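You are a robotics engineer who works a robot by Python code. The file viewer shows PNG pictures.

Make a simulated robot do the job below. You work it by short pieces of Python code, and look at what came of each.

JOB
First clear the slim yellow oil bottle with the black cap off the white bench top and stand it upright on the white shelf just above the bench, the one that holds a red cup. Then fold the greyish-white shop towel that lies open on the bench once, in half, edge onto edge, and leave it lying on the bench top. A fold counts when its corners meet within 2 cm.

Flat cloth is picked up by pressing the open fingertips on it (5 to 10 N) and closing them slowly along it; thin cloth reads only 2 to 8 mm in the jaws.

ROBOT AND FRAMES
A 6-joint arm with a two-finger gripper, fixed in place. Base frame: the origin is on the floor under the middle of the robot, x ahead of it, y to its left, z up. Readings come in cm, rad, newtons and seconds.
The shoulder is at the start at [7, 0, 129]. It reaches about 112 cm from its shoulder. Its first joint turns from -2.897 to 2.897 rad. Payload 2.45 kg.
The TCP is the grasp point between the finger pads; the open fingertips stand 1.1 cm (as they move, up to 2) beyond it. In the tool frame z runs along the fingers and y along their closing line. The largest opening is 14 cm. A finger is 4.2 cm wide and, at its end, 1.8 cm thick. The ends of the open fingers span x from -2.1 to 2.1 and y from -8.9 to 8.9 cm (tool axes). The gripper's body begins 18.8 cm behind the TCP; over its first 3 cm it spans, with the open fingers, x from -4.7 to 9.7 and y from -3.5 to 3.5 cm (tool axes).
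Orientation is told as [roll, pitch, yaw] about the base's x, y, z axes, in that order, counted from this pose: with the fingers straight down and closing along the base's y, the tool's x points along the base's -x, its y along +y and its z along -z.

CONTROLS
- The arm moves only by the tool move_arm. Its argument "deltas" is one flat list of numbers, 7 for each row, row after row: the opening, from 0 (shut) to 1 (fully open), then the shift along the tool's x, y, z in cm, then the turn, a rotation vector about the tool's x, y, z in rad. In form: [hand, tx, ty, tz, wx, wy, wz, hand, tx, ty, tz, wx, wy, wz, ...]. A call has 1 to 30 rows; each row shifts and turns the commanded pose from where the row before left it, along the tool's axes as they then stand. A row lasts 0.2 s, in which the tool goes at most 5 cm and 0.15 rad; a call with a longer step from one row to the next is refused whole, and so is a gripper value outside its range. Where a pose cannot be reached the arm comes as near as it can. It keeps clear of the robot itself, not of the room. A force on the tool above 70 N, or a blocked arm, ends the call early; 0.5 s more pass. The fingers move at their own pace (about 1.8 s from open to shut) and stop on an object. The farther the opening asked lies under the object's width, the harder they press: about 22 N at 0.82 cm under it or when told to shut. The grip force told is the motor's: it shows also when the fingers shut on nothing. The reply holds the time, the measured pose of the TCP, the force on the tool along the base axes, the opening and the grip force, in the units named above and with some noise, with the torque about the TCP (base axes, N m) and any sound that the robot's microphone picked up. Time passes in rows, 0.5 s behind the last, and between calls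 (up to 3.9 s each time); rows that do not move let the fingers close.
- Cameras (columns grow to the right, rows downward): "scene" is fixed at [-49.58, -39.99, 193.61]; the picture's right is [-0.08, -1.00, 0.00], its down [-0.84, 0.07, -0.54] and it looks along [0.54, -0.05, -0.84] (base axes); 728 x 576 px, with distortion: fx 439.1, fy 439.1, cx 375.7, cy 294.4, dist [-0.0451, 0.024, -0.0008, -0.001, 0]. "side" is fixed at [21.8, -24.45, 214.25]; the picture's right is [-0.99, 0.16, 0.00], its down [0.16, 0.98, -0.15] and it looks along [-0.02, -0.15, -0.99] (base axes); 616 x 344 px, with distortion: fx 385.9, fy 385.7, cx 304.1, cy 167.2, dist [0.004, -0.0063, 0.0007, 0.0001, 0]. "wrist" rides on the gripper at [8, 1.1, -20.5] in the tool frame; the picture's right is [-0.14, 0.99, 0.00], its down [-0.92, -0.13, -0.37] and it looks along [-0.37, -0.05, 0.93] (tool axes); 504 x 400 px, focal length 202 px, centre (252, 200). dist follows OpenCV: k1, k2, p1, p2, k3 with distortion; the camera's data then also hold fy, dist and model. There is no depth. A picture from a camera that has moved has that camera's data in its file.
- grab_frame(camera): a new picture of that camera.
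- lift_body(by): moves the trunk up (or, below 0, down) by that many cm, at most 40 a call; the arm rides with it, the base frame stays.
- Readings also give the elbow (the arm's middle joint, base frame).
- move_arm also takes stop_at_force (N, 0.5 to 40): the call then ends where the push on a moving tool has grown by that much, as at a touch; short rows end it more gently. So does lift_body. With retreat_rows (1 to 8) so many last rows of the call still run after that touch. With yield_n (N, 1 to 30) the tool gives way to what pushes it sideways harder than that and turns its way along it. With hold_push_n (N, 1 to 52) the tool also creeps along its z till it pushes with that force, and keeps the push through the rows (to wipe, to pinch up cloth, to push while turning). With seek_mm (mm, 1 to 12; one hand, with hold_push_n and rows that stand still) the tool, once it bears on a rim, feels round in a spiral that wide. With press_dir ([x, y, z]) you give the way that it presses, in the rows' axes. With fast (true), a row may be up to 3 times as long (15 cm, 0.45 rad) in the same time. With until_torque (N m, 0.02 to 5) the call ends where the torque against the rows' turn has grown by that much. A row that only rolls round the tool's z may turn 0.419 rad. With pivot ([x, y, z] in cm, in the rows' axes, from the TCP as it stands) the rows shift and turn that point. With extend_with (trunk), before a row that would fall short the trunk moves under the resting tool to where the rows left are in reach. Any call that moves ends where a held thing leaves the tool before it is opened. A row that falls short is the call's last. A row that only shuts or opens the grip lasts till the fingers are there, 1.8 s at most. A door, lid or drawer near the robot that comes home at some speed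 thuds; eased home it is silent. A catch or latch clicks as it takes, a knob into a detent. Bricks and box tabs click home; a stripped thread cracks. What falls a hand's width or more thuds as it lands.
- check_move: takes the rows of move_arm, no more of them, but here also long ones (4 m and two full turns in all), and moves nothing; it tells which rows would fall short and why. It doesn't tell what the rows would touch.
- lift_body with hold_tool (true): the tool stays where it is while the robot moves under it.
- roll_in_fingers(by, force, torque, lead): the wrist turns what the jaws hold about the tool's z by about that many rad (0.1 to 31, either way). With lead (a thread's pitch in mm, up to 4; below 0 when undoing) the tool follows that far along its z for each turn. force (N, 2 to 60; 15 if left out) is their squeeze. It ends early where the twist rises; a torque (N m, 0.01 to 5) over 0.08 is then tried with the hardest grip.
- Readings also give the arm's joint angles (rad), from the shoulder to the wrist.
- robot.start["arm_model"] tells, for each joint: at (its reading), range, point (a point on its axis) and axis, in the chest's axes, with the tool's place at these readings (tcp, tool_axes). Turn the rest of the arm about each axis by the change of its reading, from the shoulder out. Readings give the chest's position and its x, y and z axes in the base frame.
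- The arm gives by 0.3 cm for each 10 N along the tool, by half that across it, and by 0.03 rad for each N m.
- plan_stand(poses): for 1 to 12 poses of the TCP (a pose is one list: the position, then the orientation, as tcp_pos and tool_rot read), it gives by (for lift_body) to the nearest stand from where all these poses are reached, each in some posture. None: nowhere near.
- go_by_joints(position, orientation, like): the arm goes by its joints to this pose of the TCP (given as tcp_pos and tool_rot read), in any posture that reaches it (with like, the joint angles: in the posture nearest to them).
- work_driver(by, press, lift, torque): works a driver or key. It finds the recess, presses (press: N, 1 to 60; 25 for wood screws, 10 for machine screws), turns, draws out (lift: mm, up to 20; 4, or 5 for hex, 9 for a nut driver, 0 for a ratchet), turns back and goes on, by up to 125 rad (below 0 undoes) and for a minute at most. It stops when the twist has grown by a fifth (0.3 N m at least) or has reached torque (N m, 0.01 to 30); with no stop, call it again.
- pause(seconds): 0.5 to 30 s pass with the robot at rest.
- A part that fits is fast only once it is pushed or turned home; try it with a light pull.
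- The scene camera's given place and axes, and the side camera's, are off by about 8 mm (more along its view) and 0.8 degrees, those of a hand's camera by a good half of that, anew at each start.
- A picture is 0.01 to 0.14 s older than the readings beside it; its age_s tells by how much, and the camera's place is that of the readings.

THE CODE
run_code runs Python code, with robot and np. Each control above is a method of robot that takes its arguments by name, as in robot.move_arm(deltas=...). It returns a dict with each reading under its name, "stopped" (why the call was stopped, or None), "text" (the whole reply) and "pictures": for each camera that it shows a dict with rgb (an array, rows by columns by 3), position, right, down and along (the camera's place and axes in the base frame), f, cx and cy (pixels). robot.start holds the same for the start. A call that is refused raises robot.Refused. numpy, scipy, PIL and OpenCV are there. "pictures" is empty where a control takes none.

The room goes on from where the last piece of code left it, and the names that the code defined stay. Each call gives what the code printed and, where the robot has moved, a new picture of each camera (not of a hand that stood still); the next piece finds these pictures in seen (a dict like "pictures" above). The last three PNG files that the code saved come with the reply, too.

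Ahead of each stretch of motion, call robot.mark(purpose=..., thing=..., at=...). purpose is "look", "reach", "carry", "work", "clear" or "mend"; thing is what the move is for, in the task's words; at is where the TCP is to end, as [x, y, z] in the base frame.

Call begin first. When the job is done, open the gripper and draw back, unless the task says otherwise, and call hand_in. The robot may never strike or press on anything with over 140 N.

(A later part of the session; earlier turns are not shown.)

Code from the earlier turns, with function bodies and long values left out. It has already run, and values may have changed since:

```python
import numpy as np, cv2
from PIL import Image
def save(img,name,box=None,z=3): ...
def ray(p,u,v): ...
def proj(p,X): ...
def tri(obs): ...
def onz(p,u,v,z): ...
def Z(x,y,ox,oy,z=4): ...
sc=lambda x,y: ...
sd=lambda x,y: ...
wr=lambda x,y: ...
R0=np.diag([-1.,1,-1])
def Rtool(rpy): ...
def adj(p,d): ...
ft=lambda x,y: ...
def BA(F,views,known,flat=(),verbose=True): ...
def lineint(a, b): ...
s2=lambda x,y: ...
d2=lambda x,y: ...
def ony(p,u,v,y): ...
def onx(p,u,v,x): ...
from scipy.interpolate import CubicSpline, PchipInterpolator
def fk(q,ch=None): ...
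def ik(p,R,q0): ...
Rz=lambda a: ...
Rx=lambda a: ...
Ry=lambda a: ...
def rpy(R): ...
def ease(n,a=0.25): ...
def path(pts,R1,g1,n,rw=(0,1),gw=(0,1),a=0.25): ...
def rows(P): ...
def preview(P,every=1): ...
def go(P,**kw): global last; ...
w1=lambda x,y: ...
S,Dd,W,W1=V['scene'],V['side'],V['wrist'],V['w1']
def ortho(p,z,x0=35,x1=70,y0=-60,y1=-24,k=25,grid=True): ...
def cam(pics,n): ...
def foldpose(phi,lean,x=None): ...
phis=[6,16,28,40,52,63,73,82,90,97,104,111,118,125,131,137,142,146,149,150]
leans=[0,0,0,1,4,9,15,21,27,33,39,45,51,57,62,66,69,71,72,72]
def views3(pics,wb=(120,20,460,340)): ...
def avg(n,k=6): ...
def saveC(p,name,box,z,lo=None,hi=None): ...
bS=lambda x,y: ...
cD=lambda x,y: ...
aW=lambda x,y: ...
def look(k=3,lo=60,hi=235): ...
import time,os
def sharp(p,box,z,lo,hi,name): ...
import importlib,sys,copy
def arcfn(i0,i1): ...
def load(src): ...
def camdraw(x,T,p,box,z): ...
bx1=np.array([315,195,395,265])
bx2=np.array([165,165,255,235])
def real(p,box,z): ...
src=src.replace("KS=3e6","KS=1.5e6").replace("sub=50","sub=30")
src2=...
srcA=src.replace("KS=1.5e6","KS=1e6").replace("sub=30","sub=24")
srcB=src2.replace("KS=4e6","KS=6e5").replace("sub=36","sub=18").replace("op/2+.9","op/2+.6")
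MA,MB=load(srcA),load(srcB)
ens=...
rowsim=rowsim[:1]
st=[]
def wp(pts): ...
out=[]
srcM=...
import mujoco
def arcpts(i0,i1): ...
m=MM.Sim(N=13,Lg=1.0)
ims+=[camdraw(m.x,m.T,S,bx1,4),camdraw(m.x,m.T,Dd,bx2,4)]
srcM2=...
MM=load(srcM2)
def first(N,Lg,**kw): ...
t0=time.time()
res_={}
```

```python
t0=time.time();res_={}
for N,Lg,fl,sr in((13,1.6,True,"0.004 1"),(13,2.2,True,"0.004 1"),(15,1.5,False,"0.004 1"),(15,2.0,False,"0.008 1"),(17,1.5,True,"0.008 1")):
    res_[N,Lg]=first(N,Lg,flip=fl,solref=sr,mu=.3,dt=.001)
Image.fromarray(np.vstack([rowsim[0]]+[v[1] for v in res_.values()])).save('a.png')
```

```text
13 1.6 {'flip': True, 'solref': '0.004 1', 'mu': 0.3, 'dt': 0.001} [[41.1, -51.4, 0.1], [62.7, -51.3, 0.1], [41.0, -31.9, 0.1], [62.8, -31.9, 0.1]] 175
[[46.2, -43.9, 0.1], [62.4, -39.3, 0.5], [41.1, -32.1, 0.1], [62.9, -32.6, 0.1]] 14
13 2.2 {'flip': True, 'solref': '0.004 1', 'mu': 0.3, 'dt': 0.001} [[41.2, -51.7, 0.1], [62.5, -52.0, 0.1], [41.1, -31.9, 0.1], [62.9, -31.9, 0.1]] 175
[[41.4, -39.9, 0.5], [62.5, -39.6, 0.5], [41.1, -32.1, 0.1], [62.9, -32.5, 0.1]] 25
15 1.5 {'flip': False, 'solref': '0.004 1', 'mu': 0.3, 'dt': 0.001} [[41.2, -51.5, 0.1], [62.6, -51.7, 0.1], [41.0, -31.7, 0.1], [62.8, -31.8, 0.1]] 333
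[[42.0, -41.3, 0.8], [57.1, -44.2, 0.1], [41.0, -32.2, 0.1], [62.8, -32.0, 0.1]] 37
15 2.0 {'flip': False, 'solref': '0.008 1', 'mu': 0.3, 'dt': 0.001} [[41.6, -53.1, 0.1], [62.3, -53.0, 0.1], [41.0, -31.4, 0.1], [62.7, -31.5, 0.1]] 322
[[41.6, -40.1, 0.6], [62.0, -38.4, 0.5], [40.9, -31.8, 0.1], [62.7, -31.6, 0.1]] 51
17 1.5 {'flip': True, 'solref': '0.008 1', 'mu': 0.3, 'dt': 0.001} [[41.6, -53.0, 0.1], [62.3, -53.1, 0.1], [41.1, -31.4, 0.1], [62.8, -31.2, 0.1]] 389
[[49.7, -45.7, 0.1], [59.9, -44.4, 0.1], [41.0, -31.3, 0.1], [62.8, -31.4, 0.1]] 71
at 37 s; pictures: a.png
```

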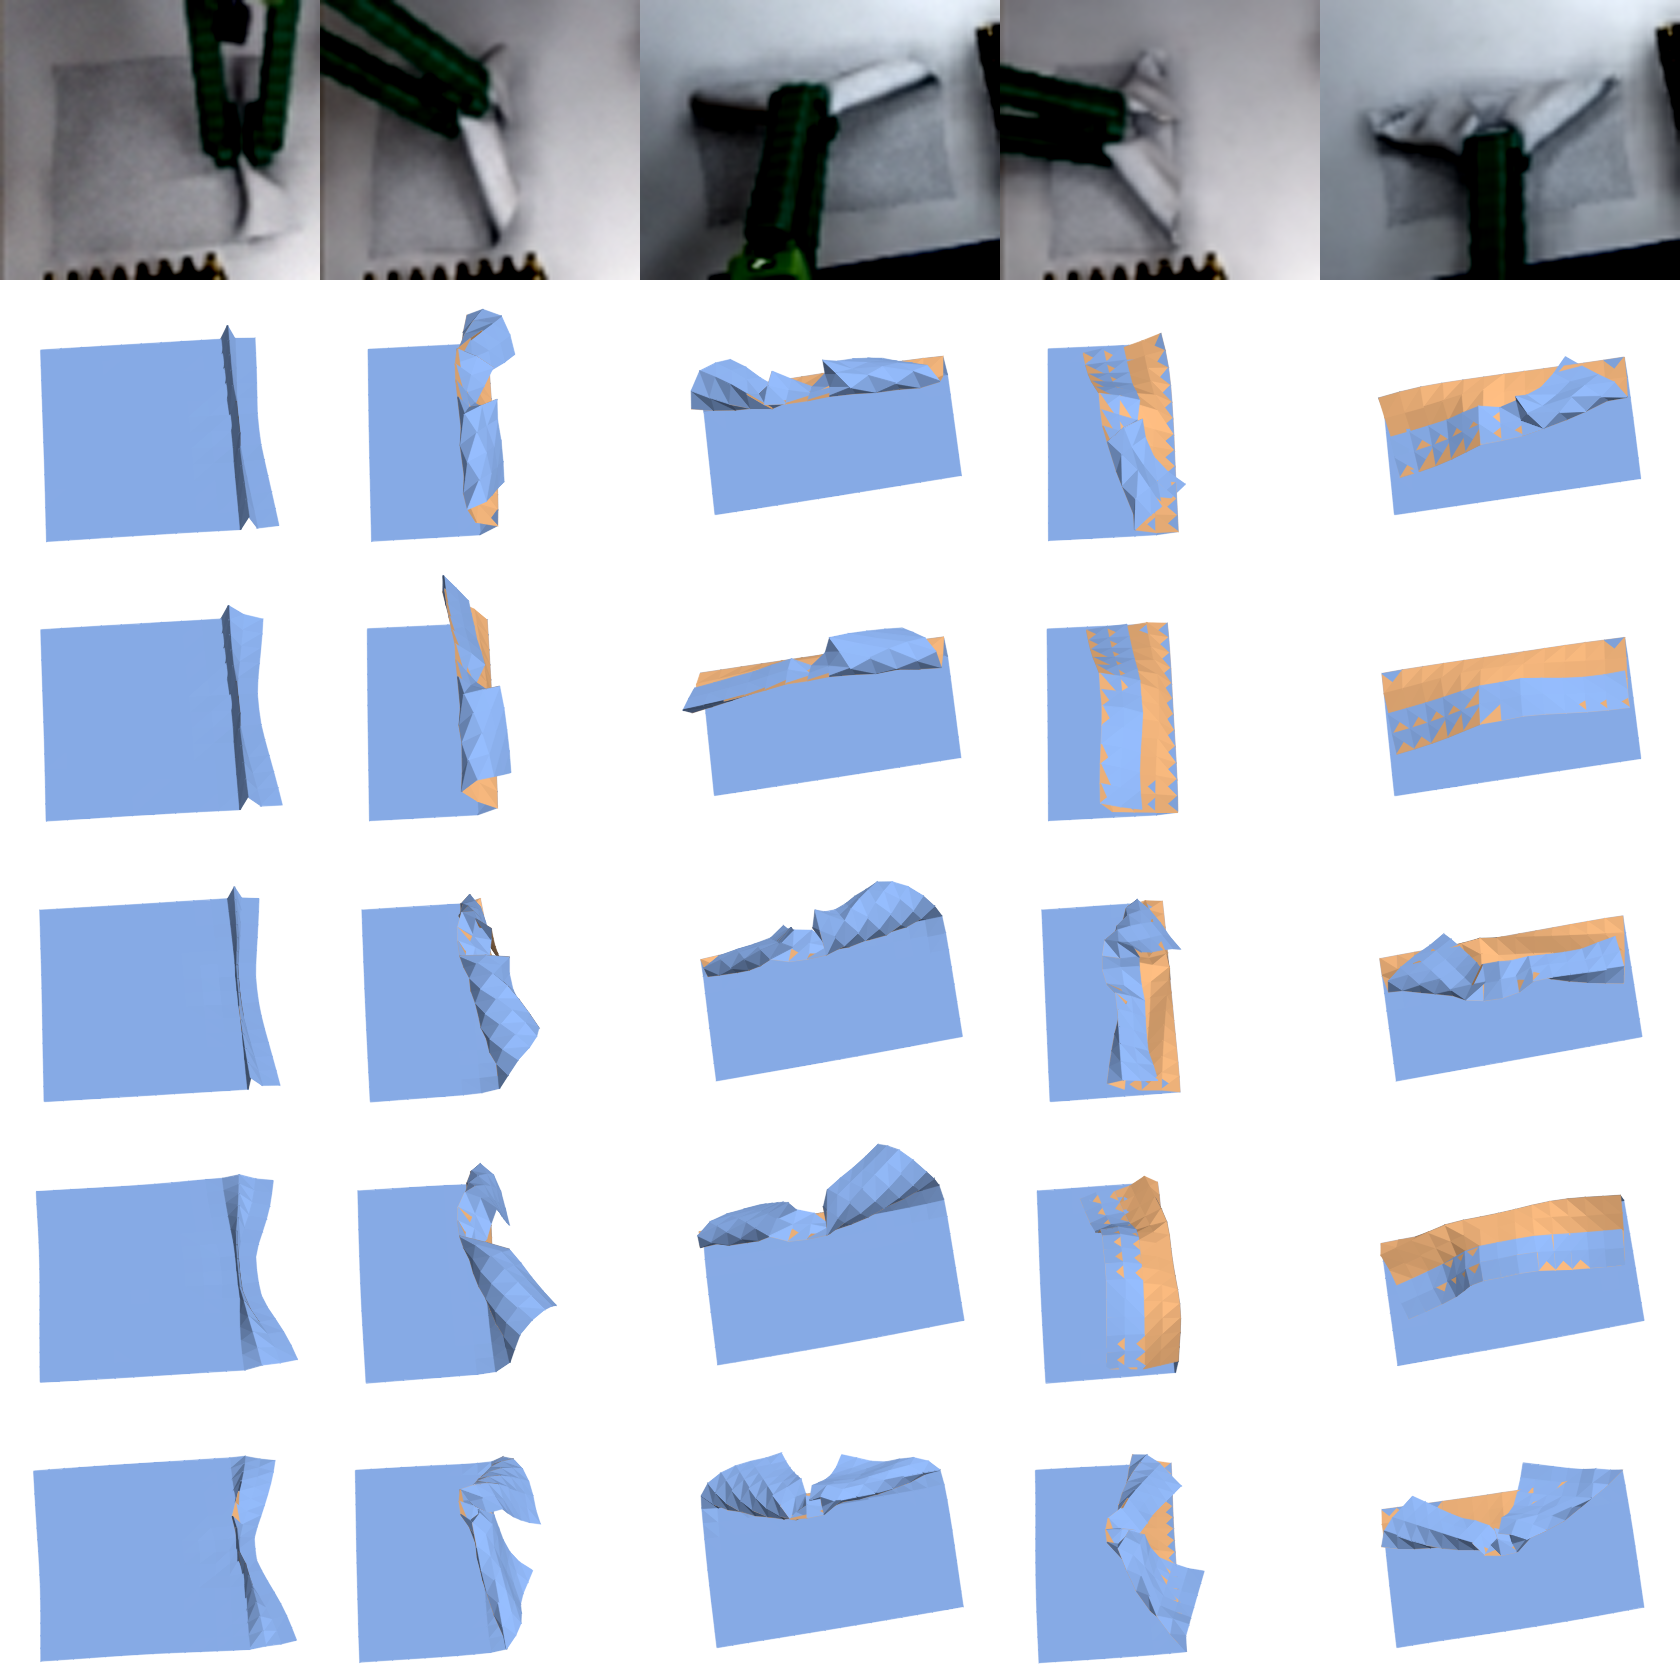

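```python
t0=time.time();keep={'a':res_[17,1.5][0]};res_={}
for N,Lg,fl,sr in((13,1.1,True,"0.008 1"),(15,1.2,True,"0.006 1"),(17,1.15,True,"0.005 1"),(15,.9,True,"0.008 1"),(14,1.2,True,"0.007 1")):
    res_[N,Lg]=first(N,Lg,flip=fl,solref=sr,mu=.25,muc=.6,dt=.001)
Image.fromarray(np.vstack([rowsim[0]]+[v[1] for v in res_.values()])).save('a.png')
```

```text
13 1.1 {'flip': True, 'solref': '0.008 1', 'mu': 0.25, 'muc': 0.6, 'dt': 0.001} [[41.2, -51.6, 0.1], [61.6, -53.3, 0.1], [41.1, -31.8, 0.1], [62.9, -31.9, 0.1]] 171
[[47.9, -44.2, 0.1], [59.0, -43.5, 1.0], [41.1, -31.9, 0.1], [63.0, -32.5, 0.1]] 11
15 1.2 {'flip': True, 'solref': '0.006 1', 'mu': 0.25, 'muc': 0.6, 'dt': 0.001} [[43.1, -49.0, 0.1], [62.5, -52.1, 0.1], [41.0, -31.8, 0.1], [62.8, -31.6, 0.1]] 332
[[45.7, -43.7, 0.6], [60.3, -43.0, 0.3], [41.0, -31.9, 0.1], [62.8, -32.0, 0.1]] 24
17 1.15 {'flip': True, 'solref': '0.005 1', 'mu': 0.25, 'muc': 0.6, 'dt': 0.001} [[41.4, -52.2, 0.1], [62.5, -52.1, 0.1], [41.0, -31.5, 0.1], [62.8, -31.5, 0.1]] 370
[[50.1, -45.5, 0.1], [54.0, -46.0, 0.1], [41.1, -31.0, 0.1], [63.0, -31.4, 0.1]] 43
15 0.9 {'flip': True, 'solref': '0.008 1', 'mu': 0.25, 'muc': 0.6, 'dt': 0.001} [[42.0, -50.0, 0.1], [62.4, -52.2, 0.1], [41.1, -31.7, 0.1], [62.8, -31.6, 0.1]] 330
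[[49.0, -44.0, 0.1], [58.5, -44.2, 0.1], [41.1, -31.7, 0.1], [62.9, -32.0, 0.1]] 57
14 1.2 {'flip': True, 'solref': '0.007 1', 'mu': 0.25, 'muc': 0.6, 'dt': 0.001} [[41.3, -52.1, 0.1], [62.3, -52.5, 0.1], [41.0, -31.9, 0.1], [62.7, -31.7, 0.1]] 263
[[49.4, -45.2, 0.1], [59.0, -43.3, 0.1], [40.9, -32.0, 0.1], [62.7, -32.1, 0.1]] 67
at 37 s; pictures: a.png
```

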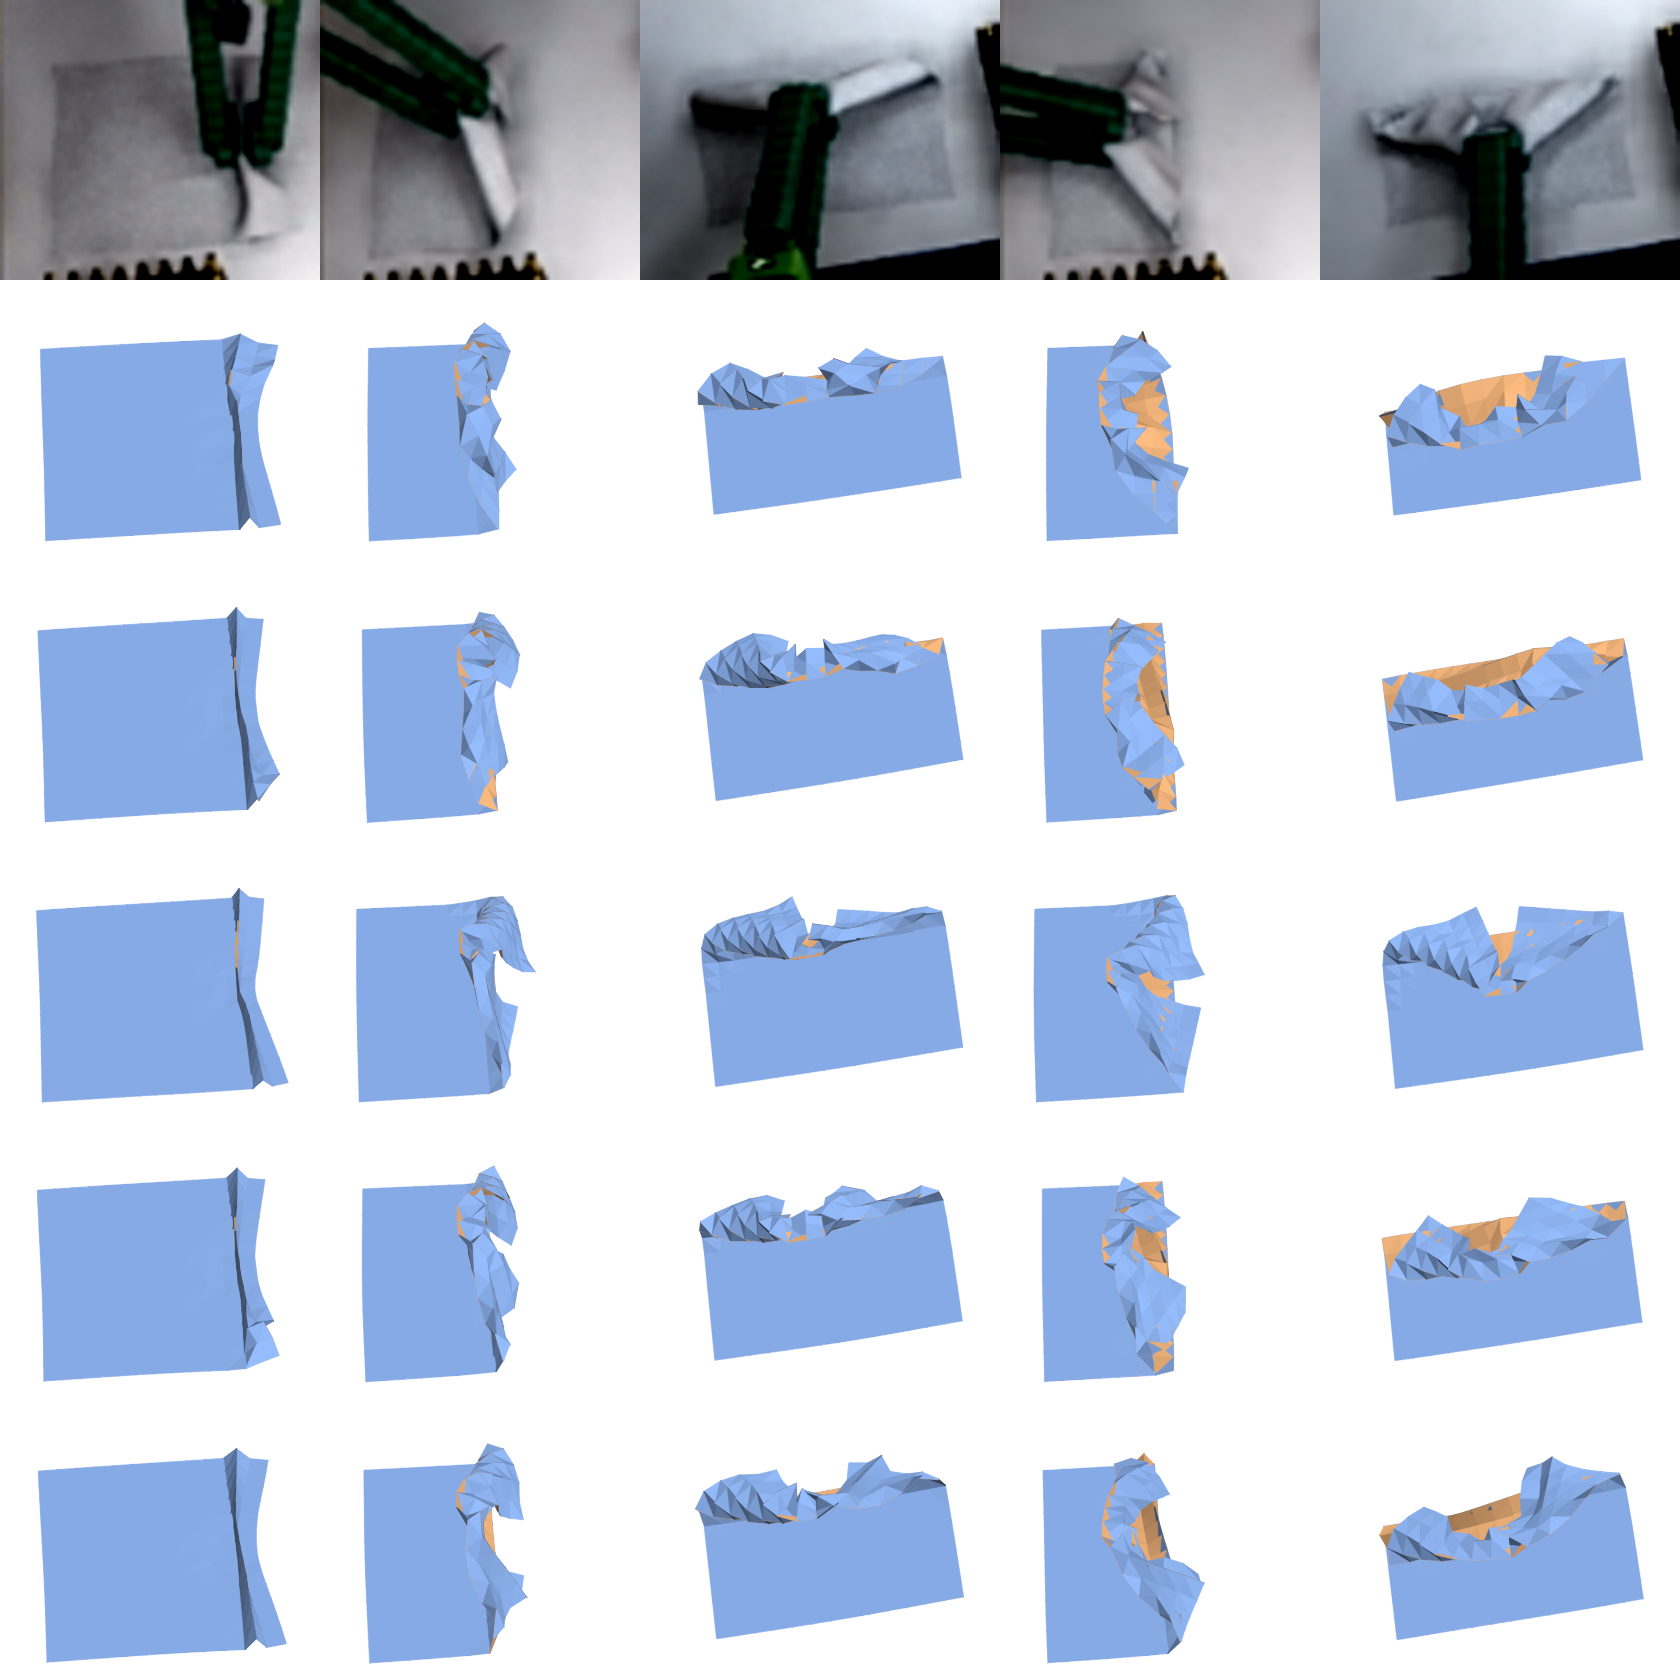

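```python
keep.update(b=res_[17,1.15][0],c=res_[15,.9][0],d=res_[14,1.2][0])
snap={k:m.save() for k,m in keep.items()}
g0=.15
def W_(y,h,l,o=g0,x=51.7):return [x,y,h,l,0,o]
REV={
'exact':[W_(-39.6,5,62),W_(-41.5,6.2,42),W_(-44,6.5,20),W_(-47,5,4),W_(-49,2.3,0),W_(-50,.6,0)],
'keeplean':[W_(-39.6,5,72),W_(-41.5,6.2,72),W_(-44,6.5,68),W_(-47,5,62),W_(-49,3.2,52),W_(-50,2,45)],
'high':[W_(-39,6,65),W_(-40,9,50),W_(-44,10,35),W_(-49,9,25),W_(-52,5,10),W_(-53.5,.6,0)],
}
def tryrev(name,keys='abcd'):
    out=[]
    for k in keys:
        m=keep[k];m.load(snap[k]);m.go(REV[name],1.6);a=MA.draw(m.x,m.T,k=6)
        e=np.array(REV[name][-1]);e[5]=4;e[2]+=1.3*np.sin(np.radians(e[3]));e2=e.copy();e2[2]+=5
        m.go([e,e2],.7);out+=[a,MA.draw(m.x,m.T,k=6)]
    return np.hstack(out)
t0=time.time();rv={n:tryrev(n) for n in['exact']};print(time.time()-t0)
Image.fromarray(np.vstack(list(rv.values()))).save('a.png')
```

```text
56.737833976745605
at 37 s; pictures: a.png
```

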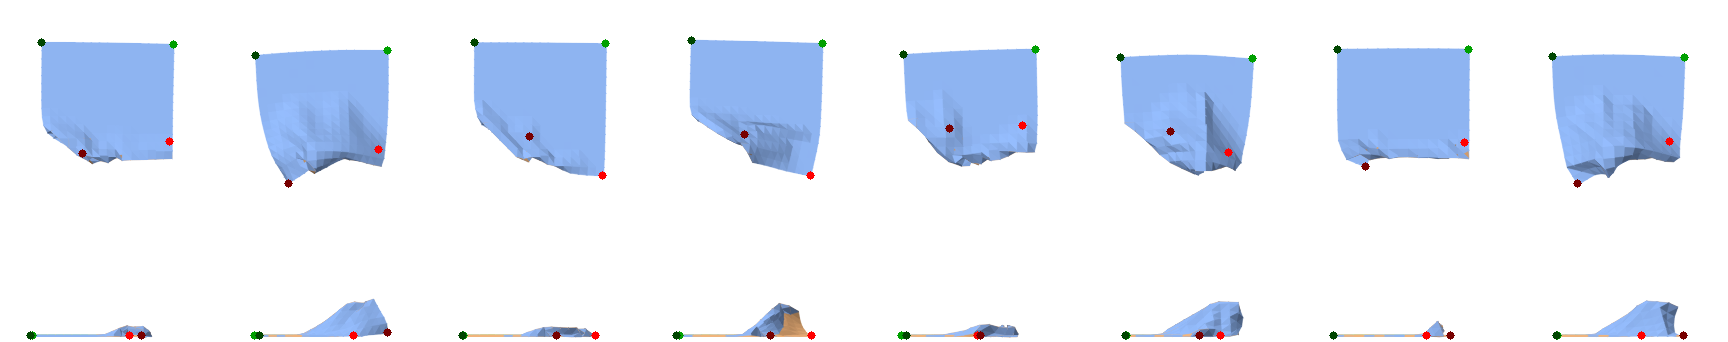

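```python
t0=time.time()
for n in['keeplean','high']:rv[n]=tryrev(n)
print(time.time()-t0)
Image.fromarray(np.vstack(list(rv.values()))).save('a.png')
```

```text
80.02469253540039
at 37 s; pictures: a.png
```

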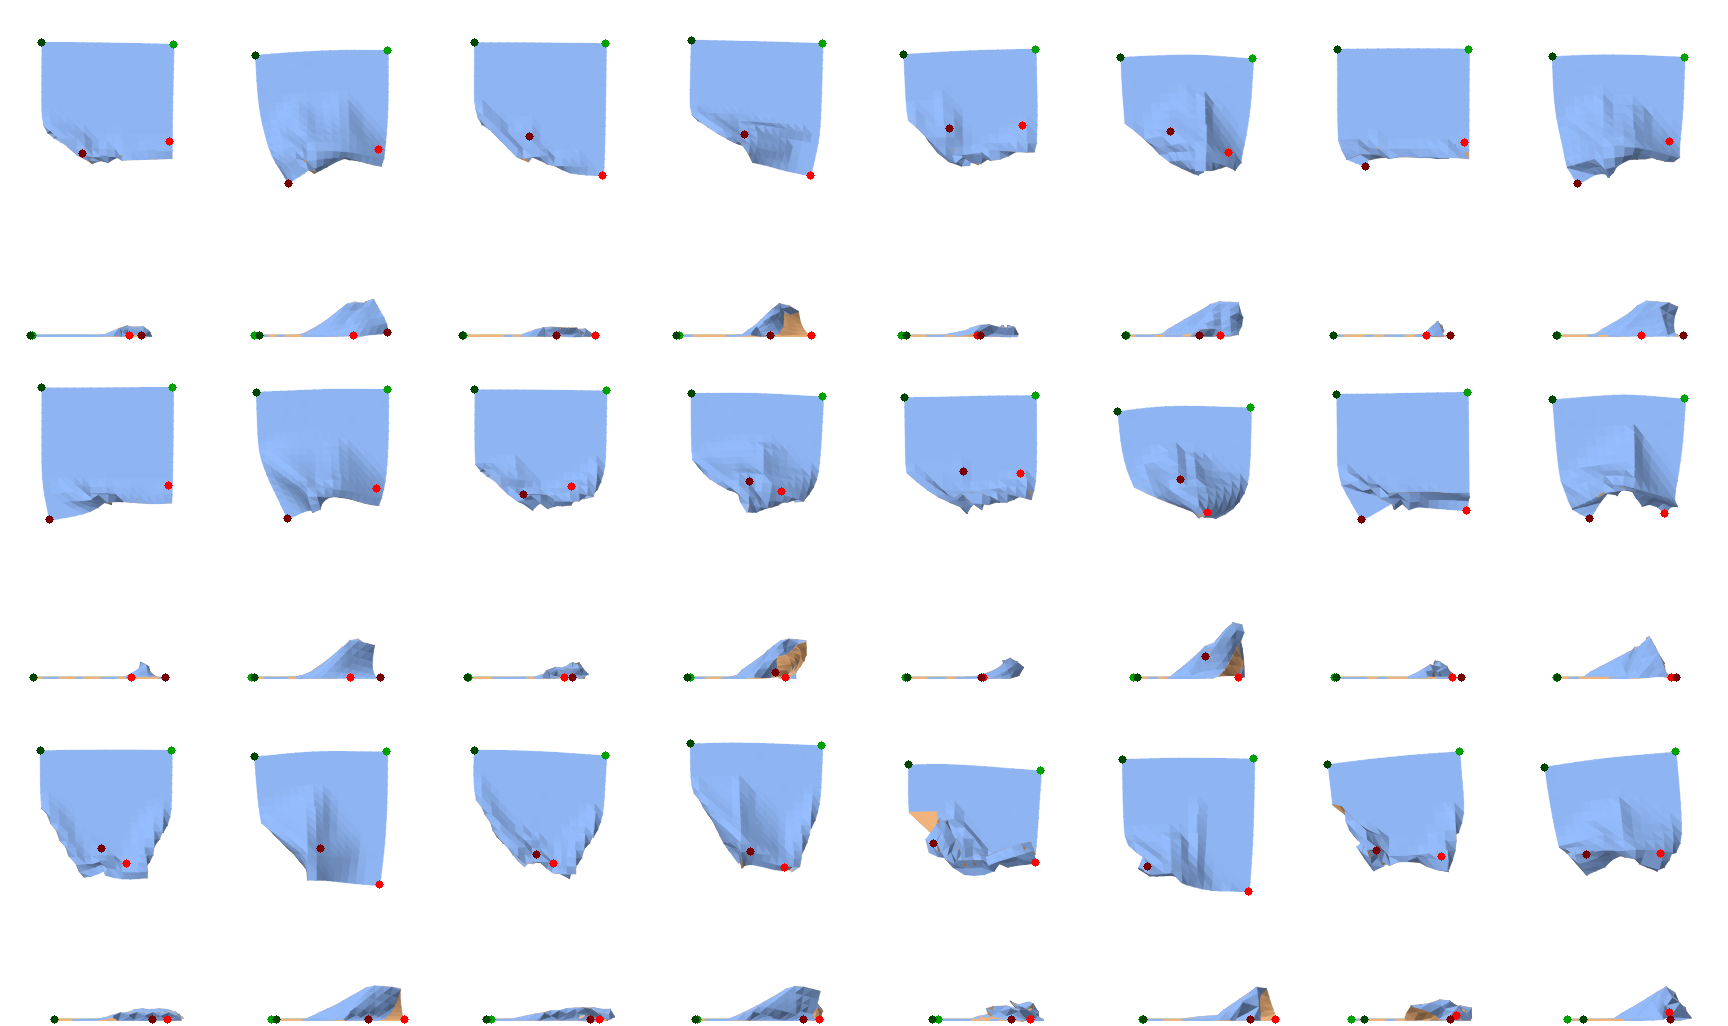

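```python
REV.update({
'lowvert':[W_(-39,2.2,45),W_(-40.5,1.3,15),W_(-43,.9,0),W_(-46,.7,0),W_(-49,.6,0),W_(-50,.5,0)],
'lowlean':[W_(-39.5,2.5,65),W_(-41.5,2.3,60),W_(-44,2.2,55),W_(-46,2,45),W_(-48.5,1.3,25),W_(-50,.6,0)],
})
def tryrev(name,keys='abcd'):
    out=[]
    for k in keys:
        m=keep[k];m.load(snap[k]);m.go(REV[name][:4],1.0);a=MA.draw(m.x,m.T,k=6)
        m.go(REV[name][4:],.5);out+=[a,MA.draw(m.x,m.T,k=6)]
    return np.hstack(out)
t0=time.time();rv={n:tryrev(n) for n in['lowvert','lowlean']};print(time.time()-t0)
Image.fromarray(np.vstack(list(rv.values()))).save('a.png')
```

```text
84.99903583526611
at 37 s; pictures: a.png
```

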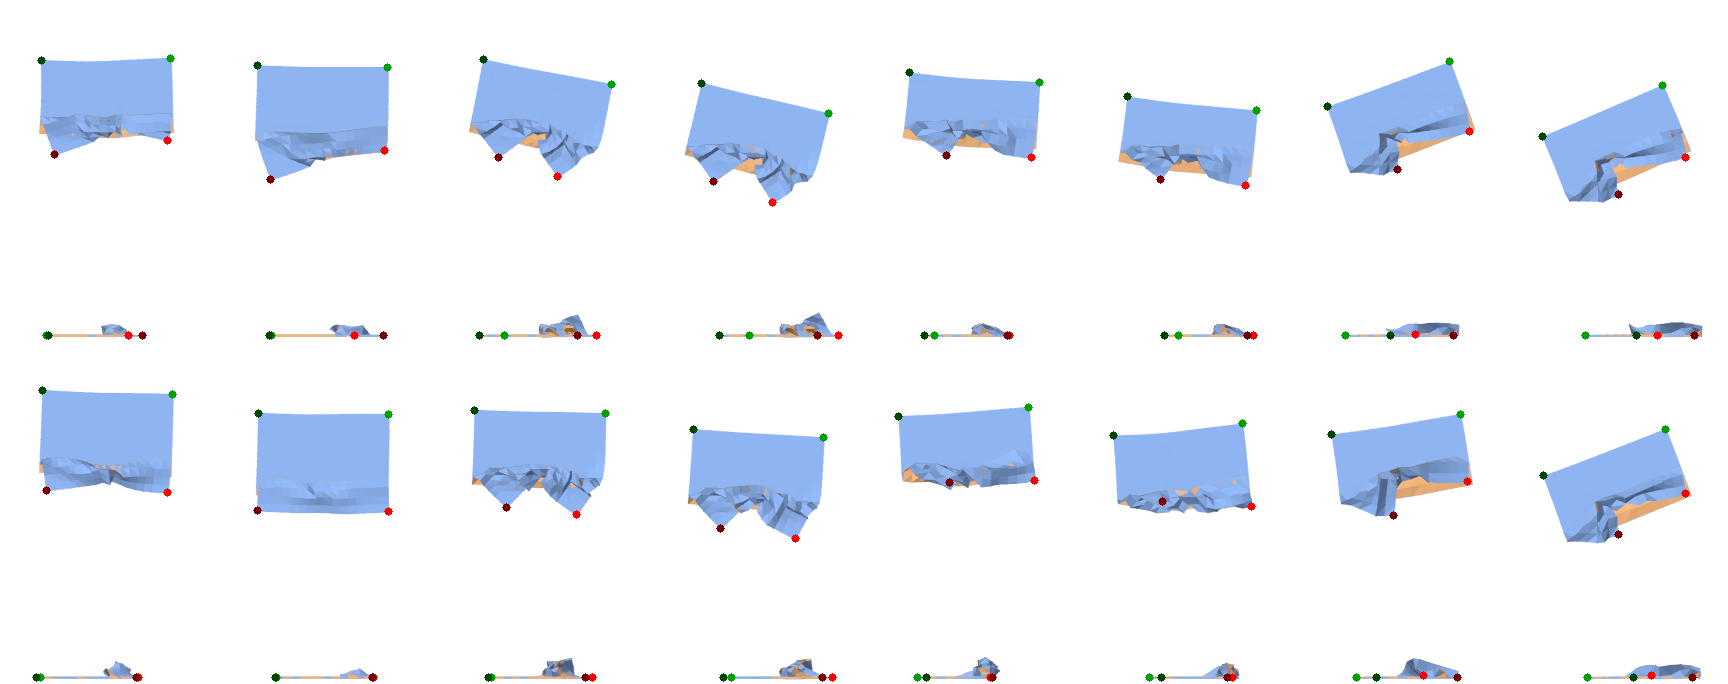

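```python
REV.update({
'mid':[W_(-40,4,70),W_(-42.5,4.3,65),W_(-45,3.8,58),W_(-47,2.6,48),W_(-48.5,1.5,28),W_(-49.5,.6,0)],
'updown':[W_(-40.5,5.8,65),W_(-44,6,55),W_(-45,4,50),W_(-45,2,45),W_(-47,1.3,25),W_(-49.5,.6,0)],
})
t0=time.time()
for n in['mid','updown']:rv[n]=tryrev(n)
print(time.time()-t0)
Image.fromarray(np.vstack([rv['mid'],rv['updown']])).save('a.png')
```

```text
84.63786625862122
at 37 s; pictures: a.png
```

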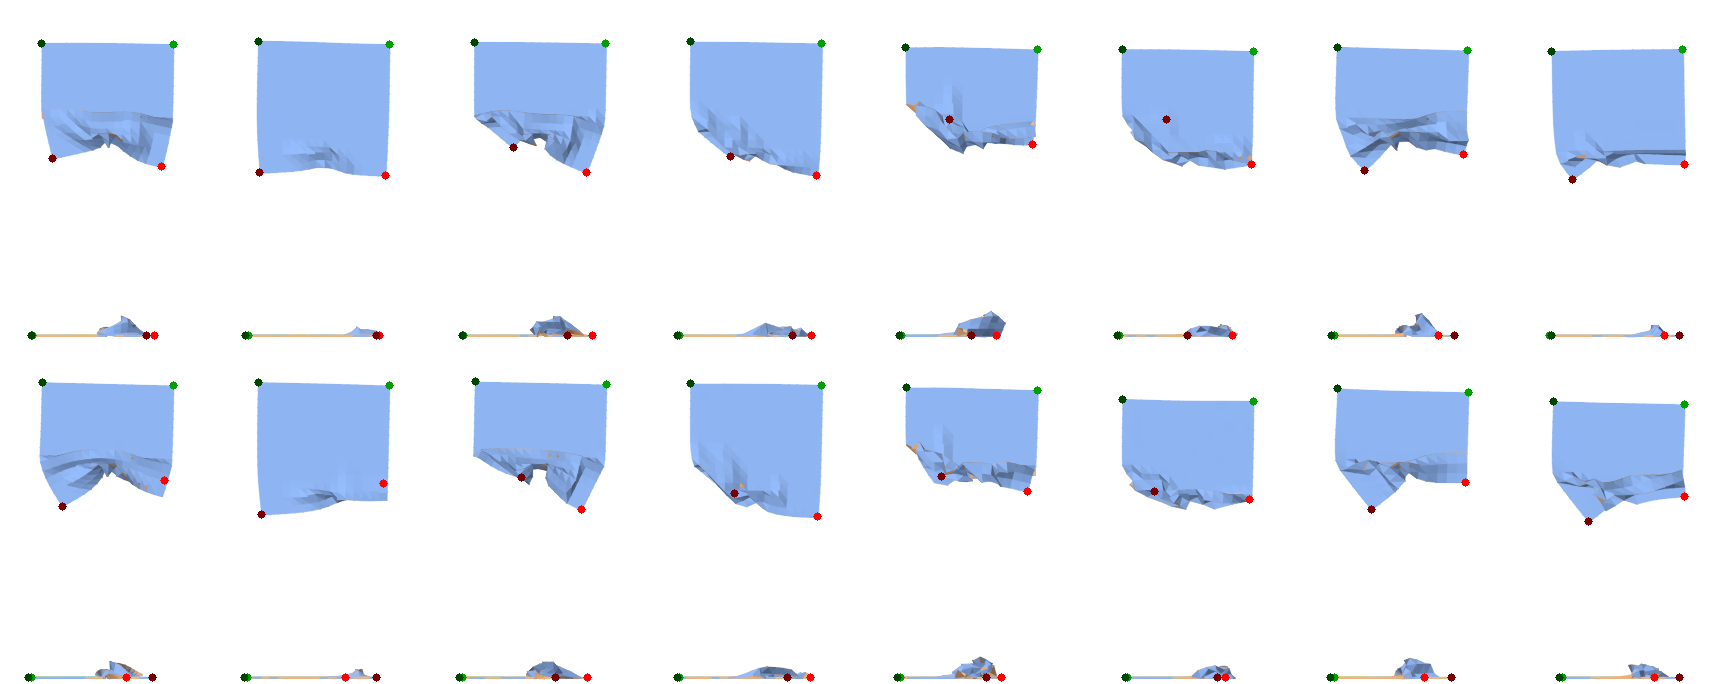

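```python
def tippose(x,y,h,lean,yaw=-1.2,g=0.0):
    R=Rz(yaw)@Rx(-lean)@R0
    return np.array([x,y,76.15+h])-2.0*R[:,2],R,g
def interp(pts,n):
    pts=np.array(pts,float);f=PchipInterpolator(np.linspace(0,1,len(pts)),pts);return f(np.arange(1,n+1)/n)
P=[tippose(*v) for v in interp([[51.97,-38.5,3.35,72],[51.9,-40,3.8,70],[51.85,-42.5,4.0,65],[51.8,-45,3.6,58]],9)]
robot.mark(purpose='mend',thing='shop towel',at=[51.7,-49.3,78.7])
r=go(P)
L8=look(6)
```

```text
clock: 38.9
tcp_pos: [51.87, -43.32, 80.5]
tool_rot: [-1.014, 0.003, -0.018]
wrist_force: [-0.5, -0.6, 0.2]
moment: [-0.02, 0.01, -0.04]
opening: 0.24
gripper_force: 3.2
joint angles: [0.342, 1.319, 0.0, 1.745, -1.845, 0.991, 1.48]
elbow: [46.15, -13.85, 135.39]
joints allow a turn about the tool's z of: [1.396, -4.363]
trunk travel left (down, up): [-10.0, 13.0]
chest position: [4.0, 0.1, 129.03]
chest axes: [[1.0, 0.0, -0.0002], [0.0, 1.0, 0.0], [0.0002, 0.0, 1.0]]
cmd [ 51.84 -43.3   80.81] [-1.012  0.    -0.021]
at 39 s; pictures: scene, wrist, side, a.png, b.png, c.png
```

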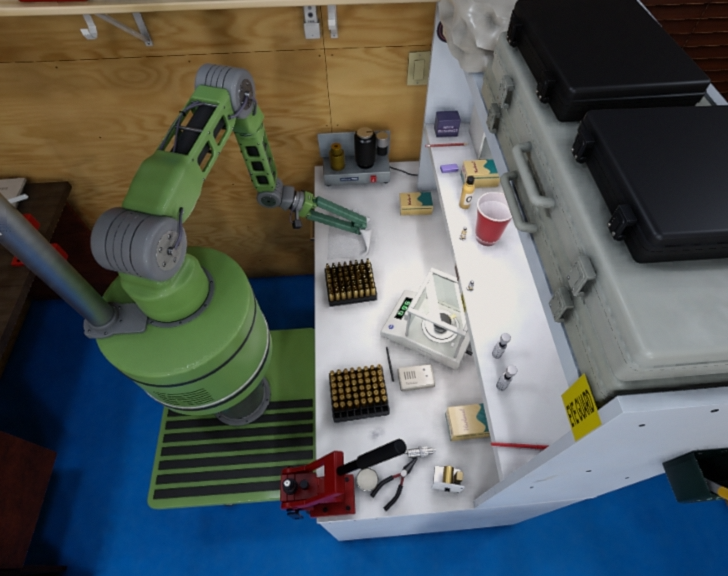

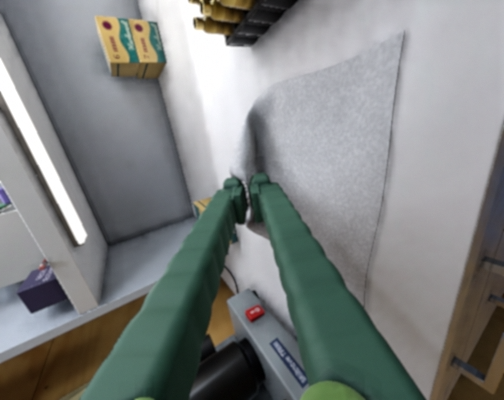

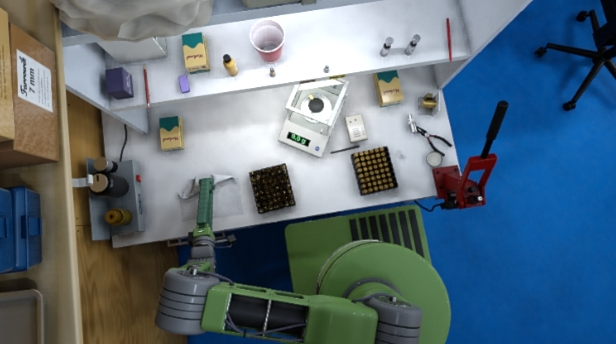

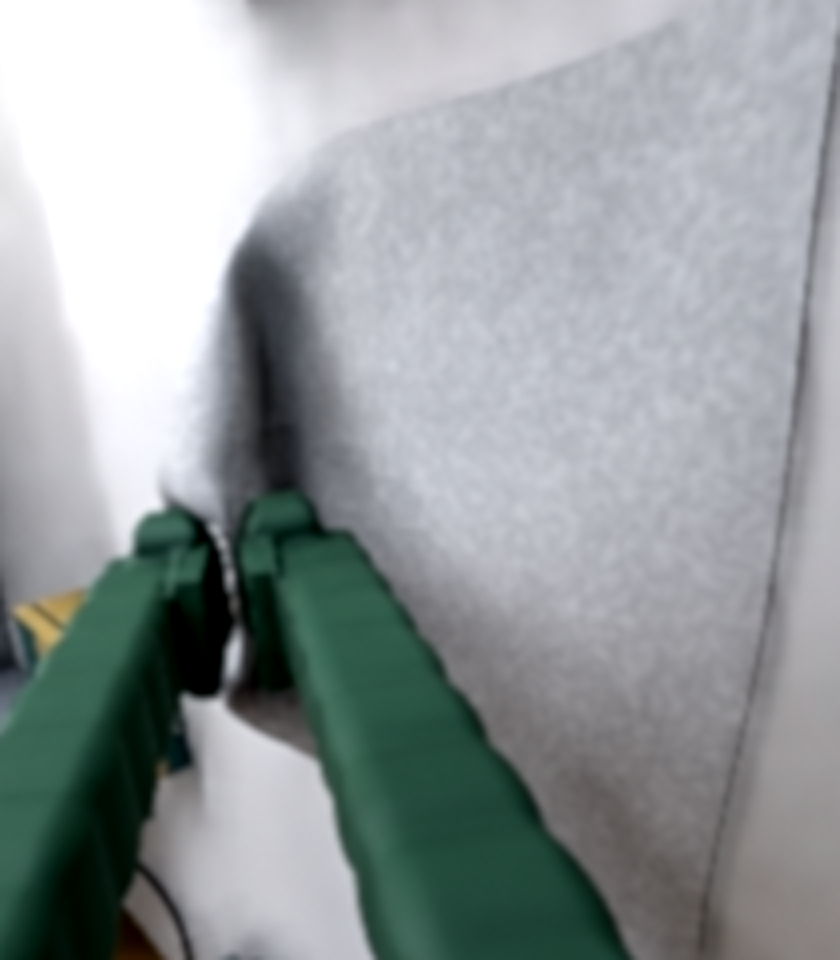

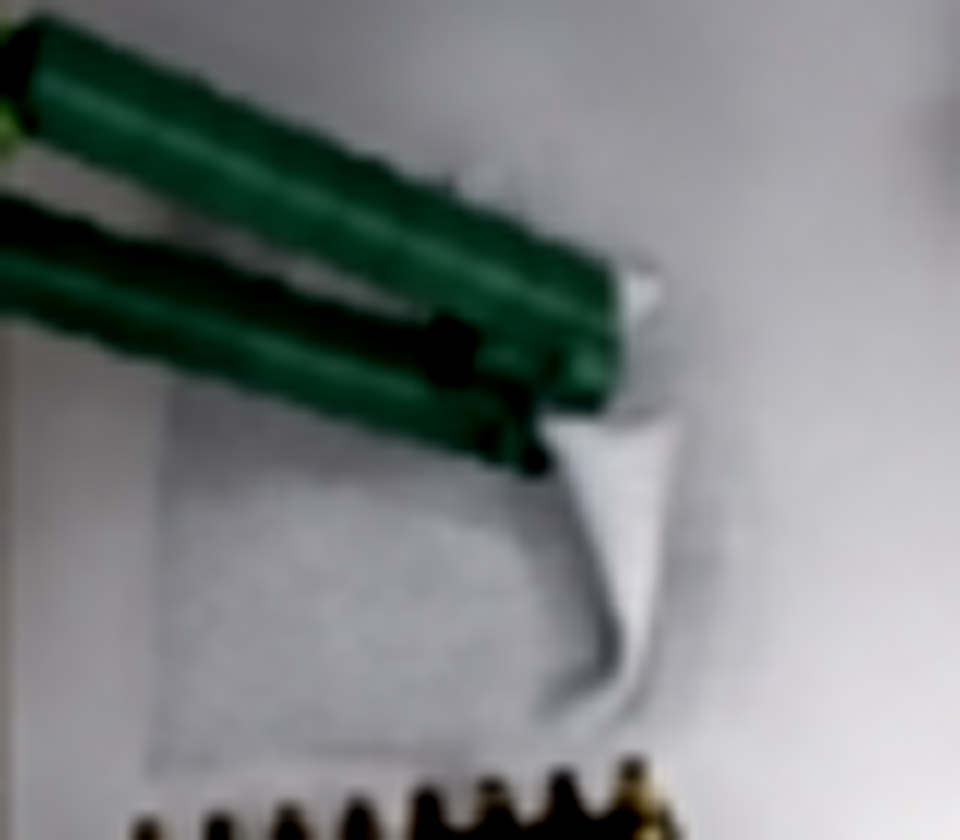

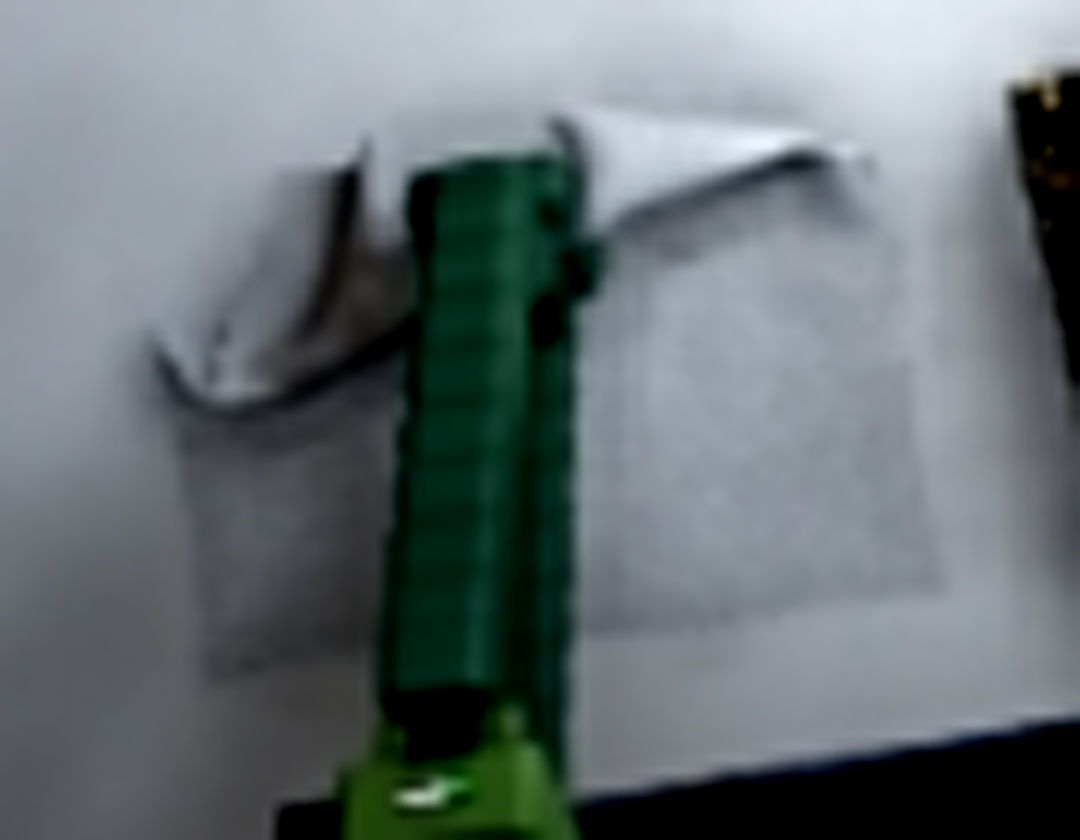

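```python
L8={n:avg(n,16) for n in('wrist','scene','side')}
sharp(L8['scene'],(335,195,395,265),14,130,215,'b.png');sharp(L8['side'],(170,160,250,215),14,110,225,'c.png')
sharp(L8['wrist'],(200,70,300,260),5,90,255,'a.png')
for u in[(365,145),(290,175),(555,120),(815,135),(870,160),(155,335),(220,330)]:print(u,onz(Dd,*cD(*u),77).round(1),onz(Dd,*cD(*u),80).round(1))
print(tri([(S,*bS(680,420)),(Dd,*cD(560,115))]),tri([(S,*bS(660,285)),(Dd,*cD(365,145))]))
```

```text
(365, 145) [ 56.6 -48.1  77. ] [ 55.8 -47.6  80. ]
(290, 175) [ 58.9 -47.6  77. ] [ 58.1 -47.1  80. ]
(555, 120) [ 50.9 -47.9  77. ] [ 50.3 -47.4  80. ]
(815, 135) [ 43.4 -46.2  77. ] [ 42.9 -45.7  80. ]
(870, 160) [ 41.8 -45.2  77. ] [ 41.4 -44.7  80. ]
(155, 335) [ 63.4 -43.6  77. ] [ 62.5 -43.1  80. ]
(220, 330) [ 61.5 -43.4  77. ] [ 60.6 -43.   80. ]
(array([ 50.21113085, -47.69671745,  79.66709732]), [array([-0.3,  0.1]), array([-0.1, -0.2])]) (array([ 56.06759932, -47.7299416 ,  79.00914464]), [array([ 0.2, -0.1]), array([0.1, 0.2])])
at 39 s; pictures: b.png, c.png, a.png
```

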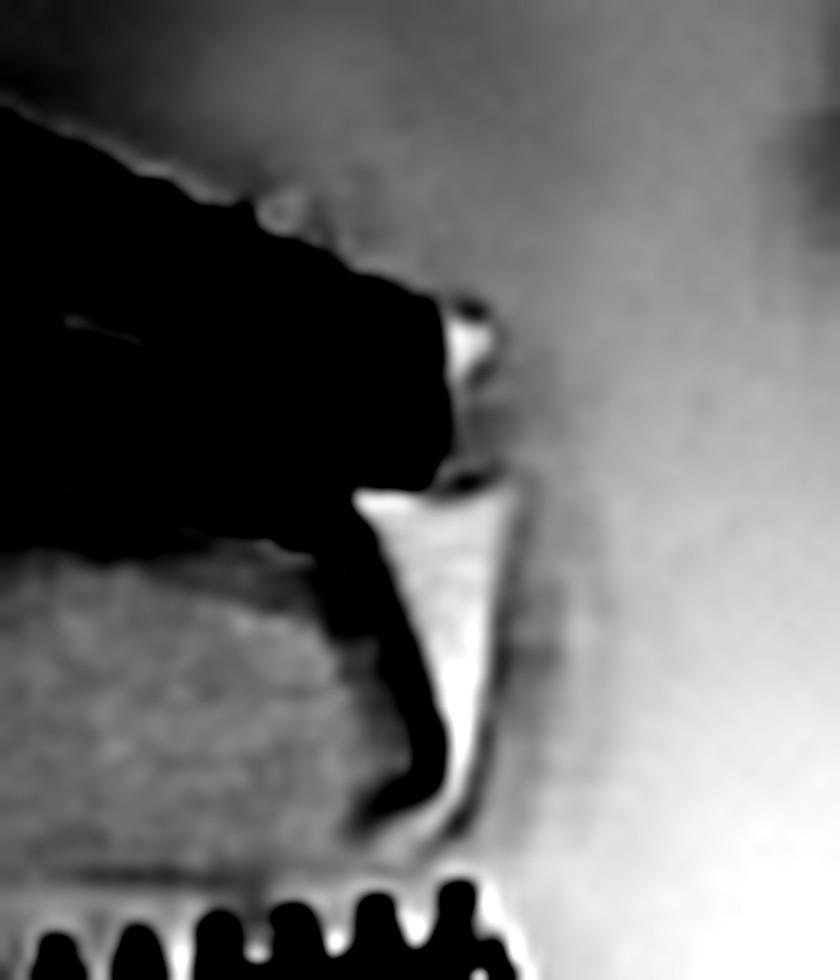

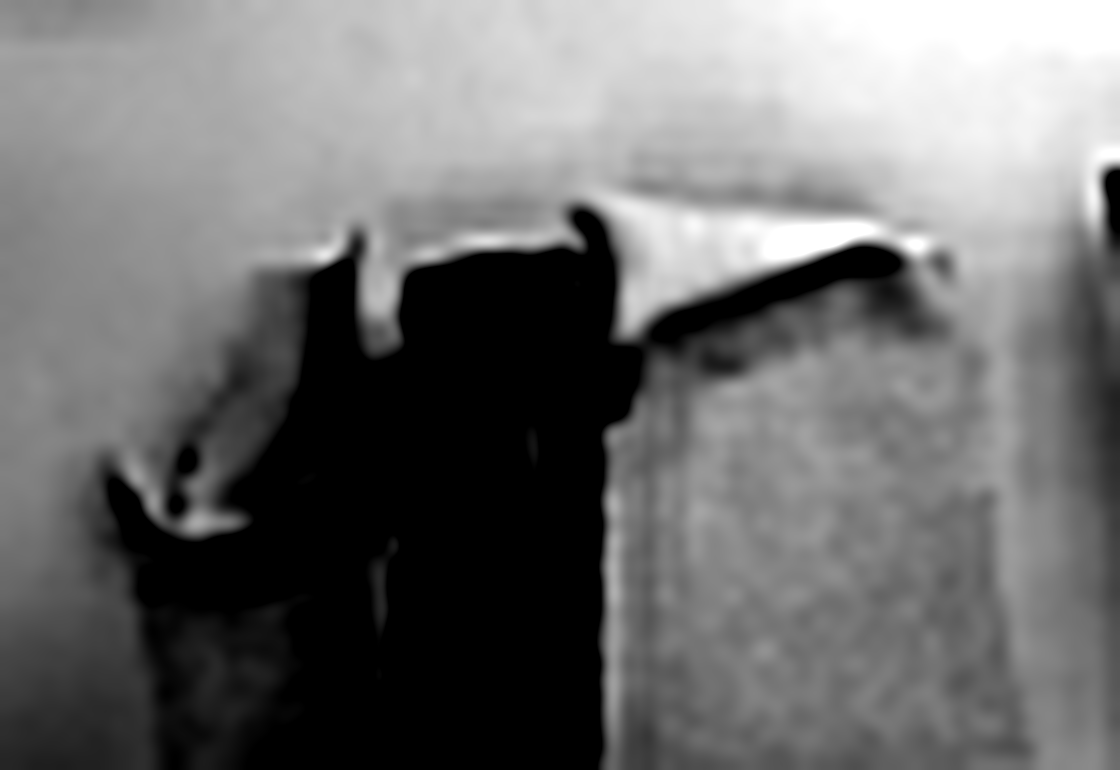

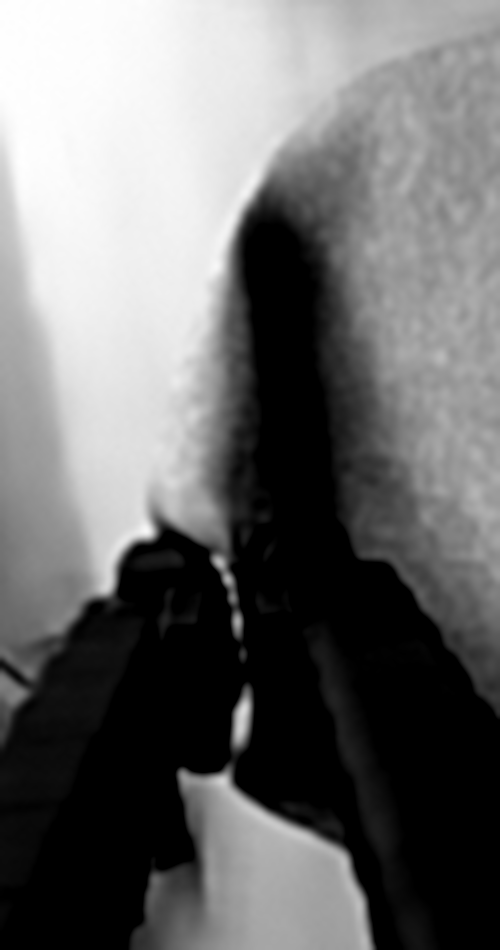

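```python
open('scratch_mj.py','w').write(srcM2)
job=r'''
import sys,pickle,numpy as np
exec(open('scratch_mj.py').read())
phis=%r;leans=%r
g0=.22
def W_(y,h,l,o=g0,x=51.7):return [x,y,h,l,0,o]
def arcpts(i0,i1):return [W_(-43.3-5.6*np.cos(np.radians(phis[i])),6.5*np.sin(np.radians(phis[i])),leans[i]) for i in range(i0,i1)]
def first(kw):
    m=Sim(**kw);N=m.N;m.put([51.7,-48.9,.5,0,0,4.2]);m.go([[51.7,-48.9,.14,0,0,4.2]],.15)
    for i in np.where((abs(m.x[:,1]+48.9)<1.5))[0]:m.d.xfrc_applied[m.m.flex_vertbodyid[i],2]=.01/N/N*9.81*3
    m.go([[51.7,-48.9,.14,0,0,3.2]],.25);m.d.xfrc_applied[:]=0
    m.go([[51.7,-48.9,.14,0,0,g0]],.6);xs=[m.x.copy()]
    m.go(arcpts(0,12),1.4);xs.append(m.x.copy());m.go(arcpts(12,19),.9);xs.append(m.x.copy())
    m.go([W_(-40,3.6,70),W_(-42.5,3.8,65),W_(-45,3.4,58)],1.0);m.go([m.state],.2);xs.append(m.x.copy())
    return dict(kw=kw,xs=xs,snap=m.save(),T=m.T,ci=m.ci)
if __name__=='__main__':
    rng=np.random.default_rng(int(sys.argv[1]))
    for i in range(18):
        kw=dict(N=int(rng.choice([13,14,15,16,17])),Lg=round(float(rng.uniform(1.0,1.8)),2),mu=round(float(rng.uniform(.5,1.0)),2),muc=float(rng.choice([.3,.5,.8])),solref="%%.4f 1"%%rng.uniform(.003,.008),flip=bool(rng.random()<.7),dt=.001)
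        try:pickle.dump(first(kw),open(f'fit_{sys.argv[1]}_{i}.pkl','wb'))
        except Exception as e:print(e)
'''%(phis,leans)
open('scratch_fit.py','w').write(job)
import subprocess,pickle,glob
procs=[subprocess.Popen([sys.executable,'scratch_fit.py',str(i)],stdout=open(f'fit{i}.log','w'),stderr=subprocess.STDOUT,env=dict(os.environ,OMP_NUM_THREADS='1')) for i in(1,2)]
time.sleep(80);print(len(glob.glob('fit_*.pkl')),open('fit1.log').read()[-500:])
```

```text
4
at 39 s; pictures: none, as the robot has not moved
```

```python
time.sleep(110);print(len(glob.glob('fit_*.pkl')),[p.poll() for p in procs])
```

```text
13 [None, None]
at 39 s; pictures: none, as the robot has not moved
```

```python
time.sleep(200);print(len(glob.glob('fit_*.pkl')),[p.poll() for p in procs])
```

```text
27 [None, None]
at 39 s; pictures: none, as the robot has not moved
```

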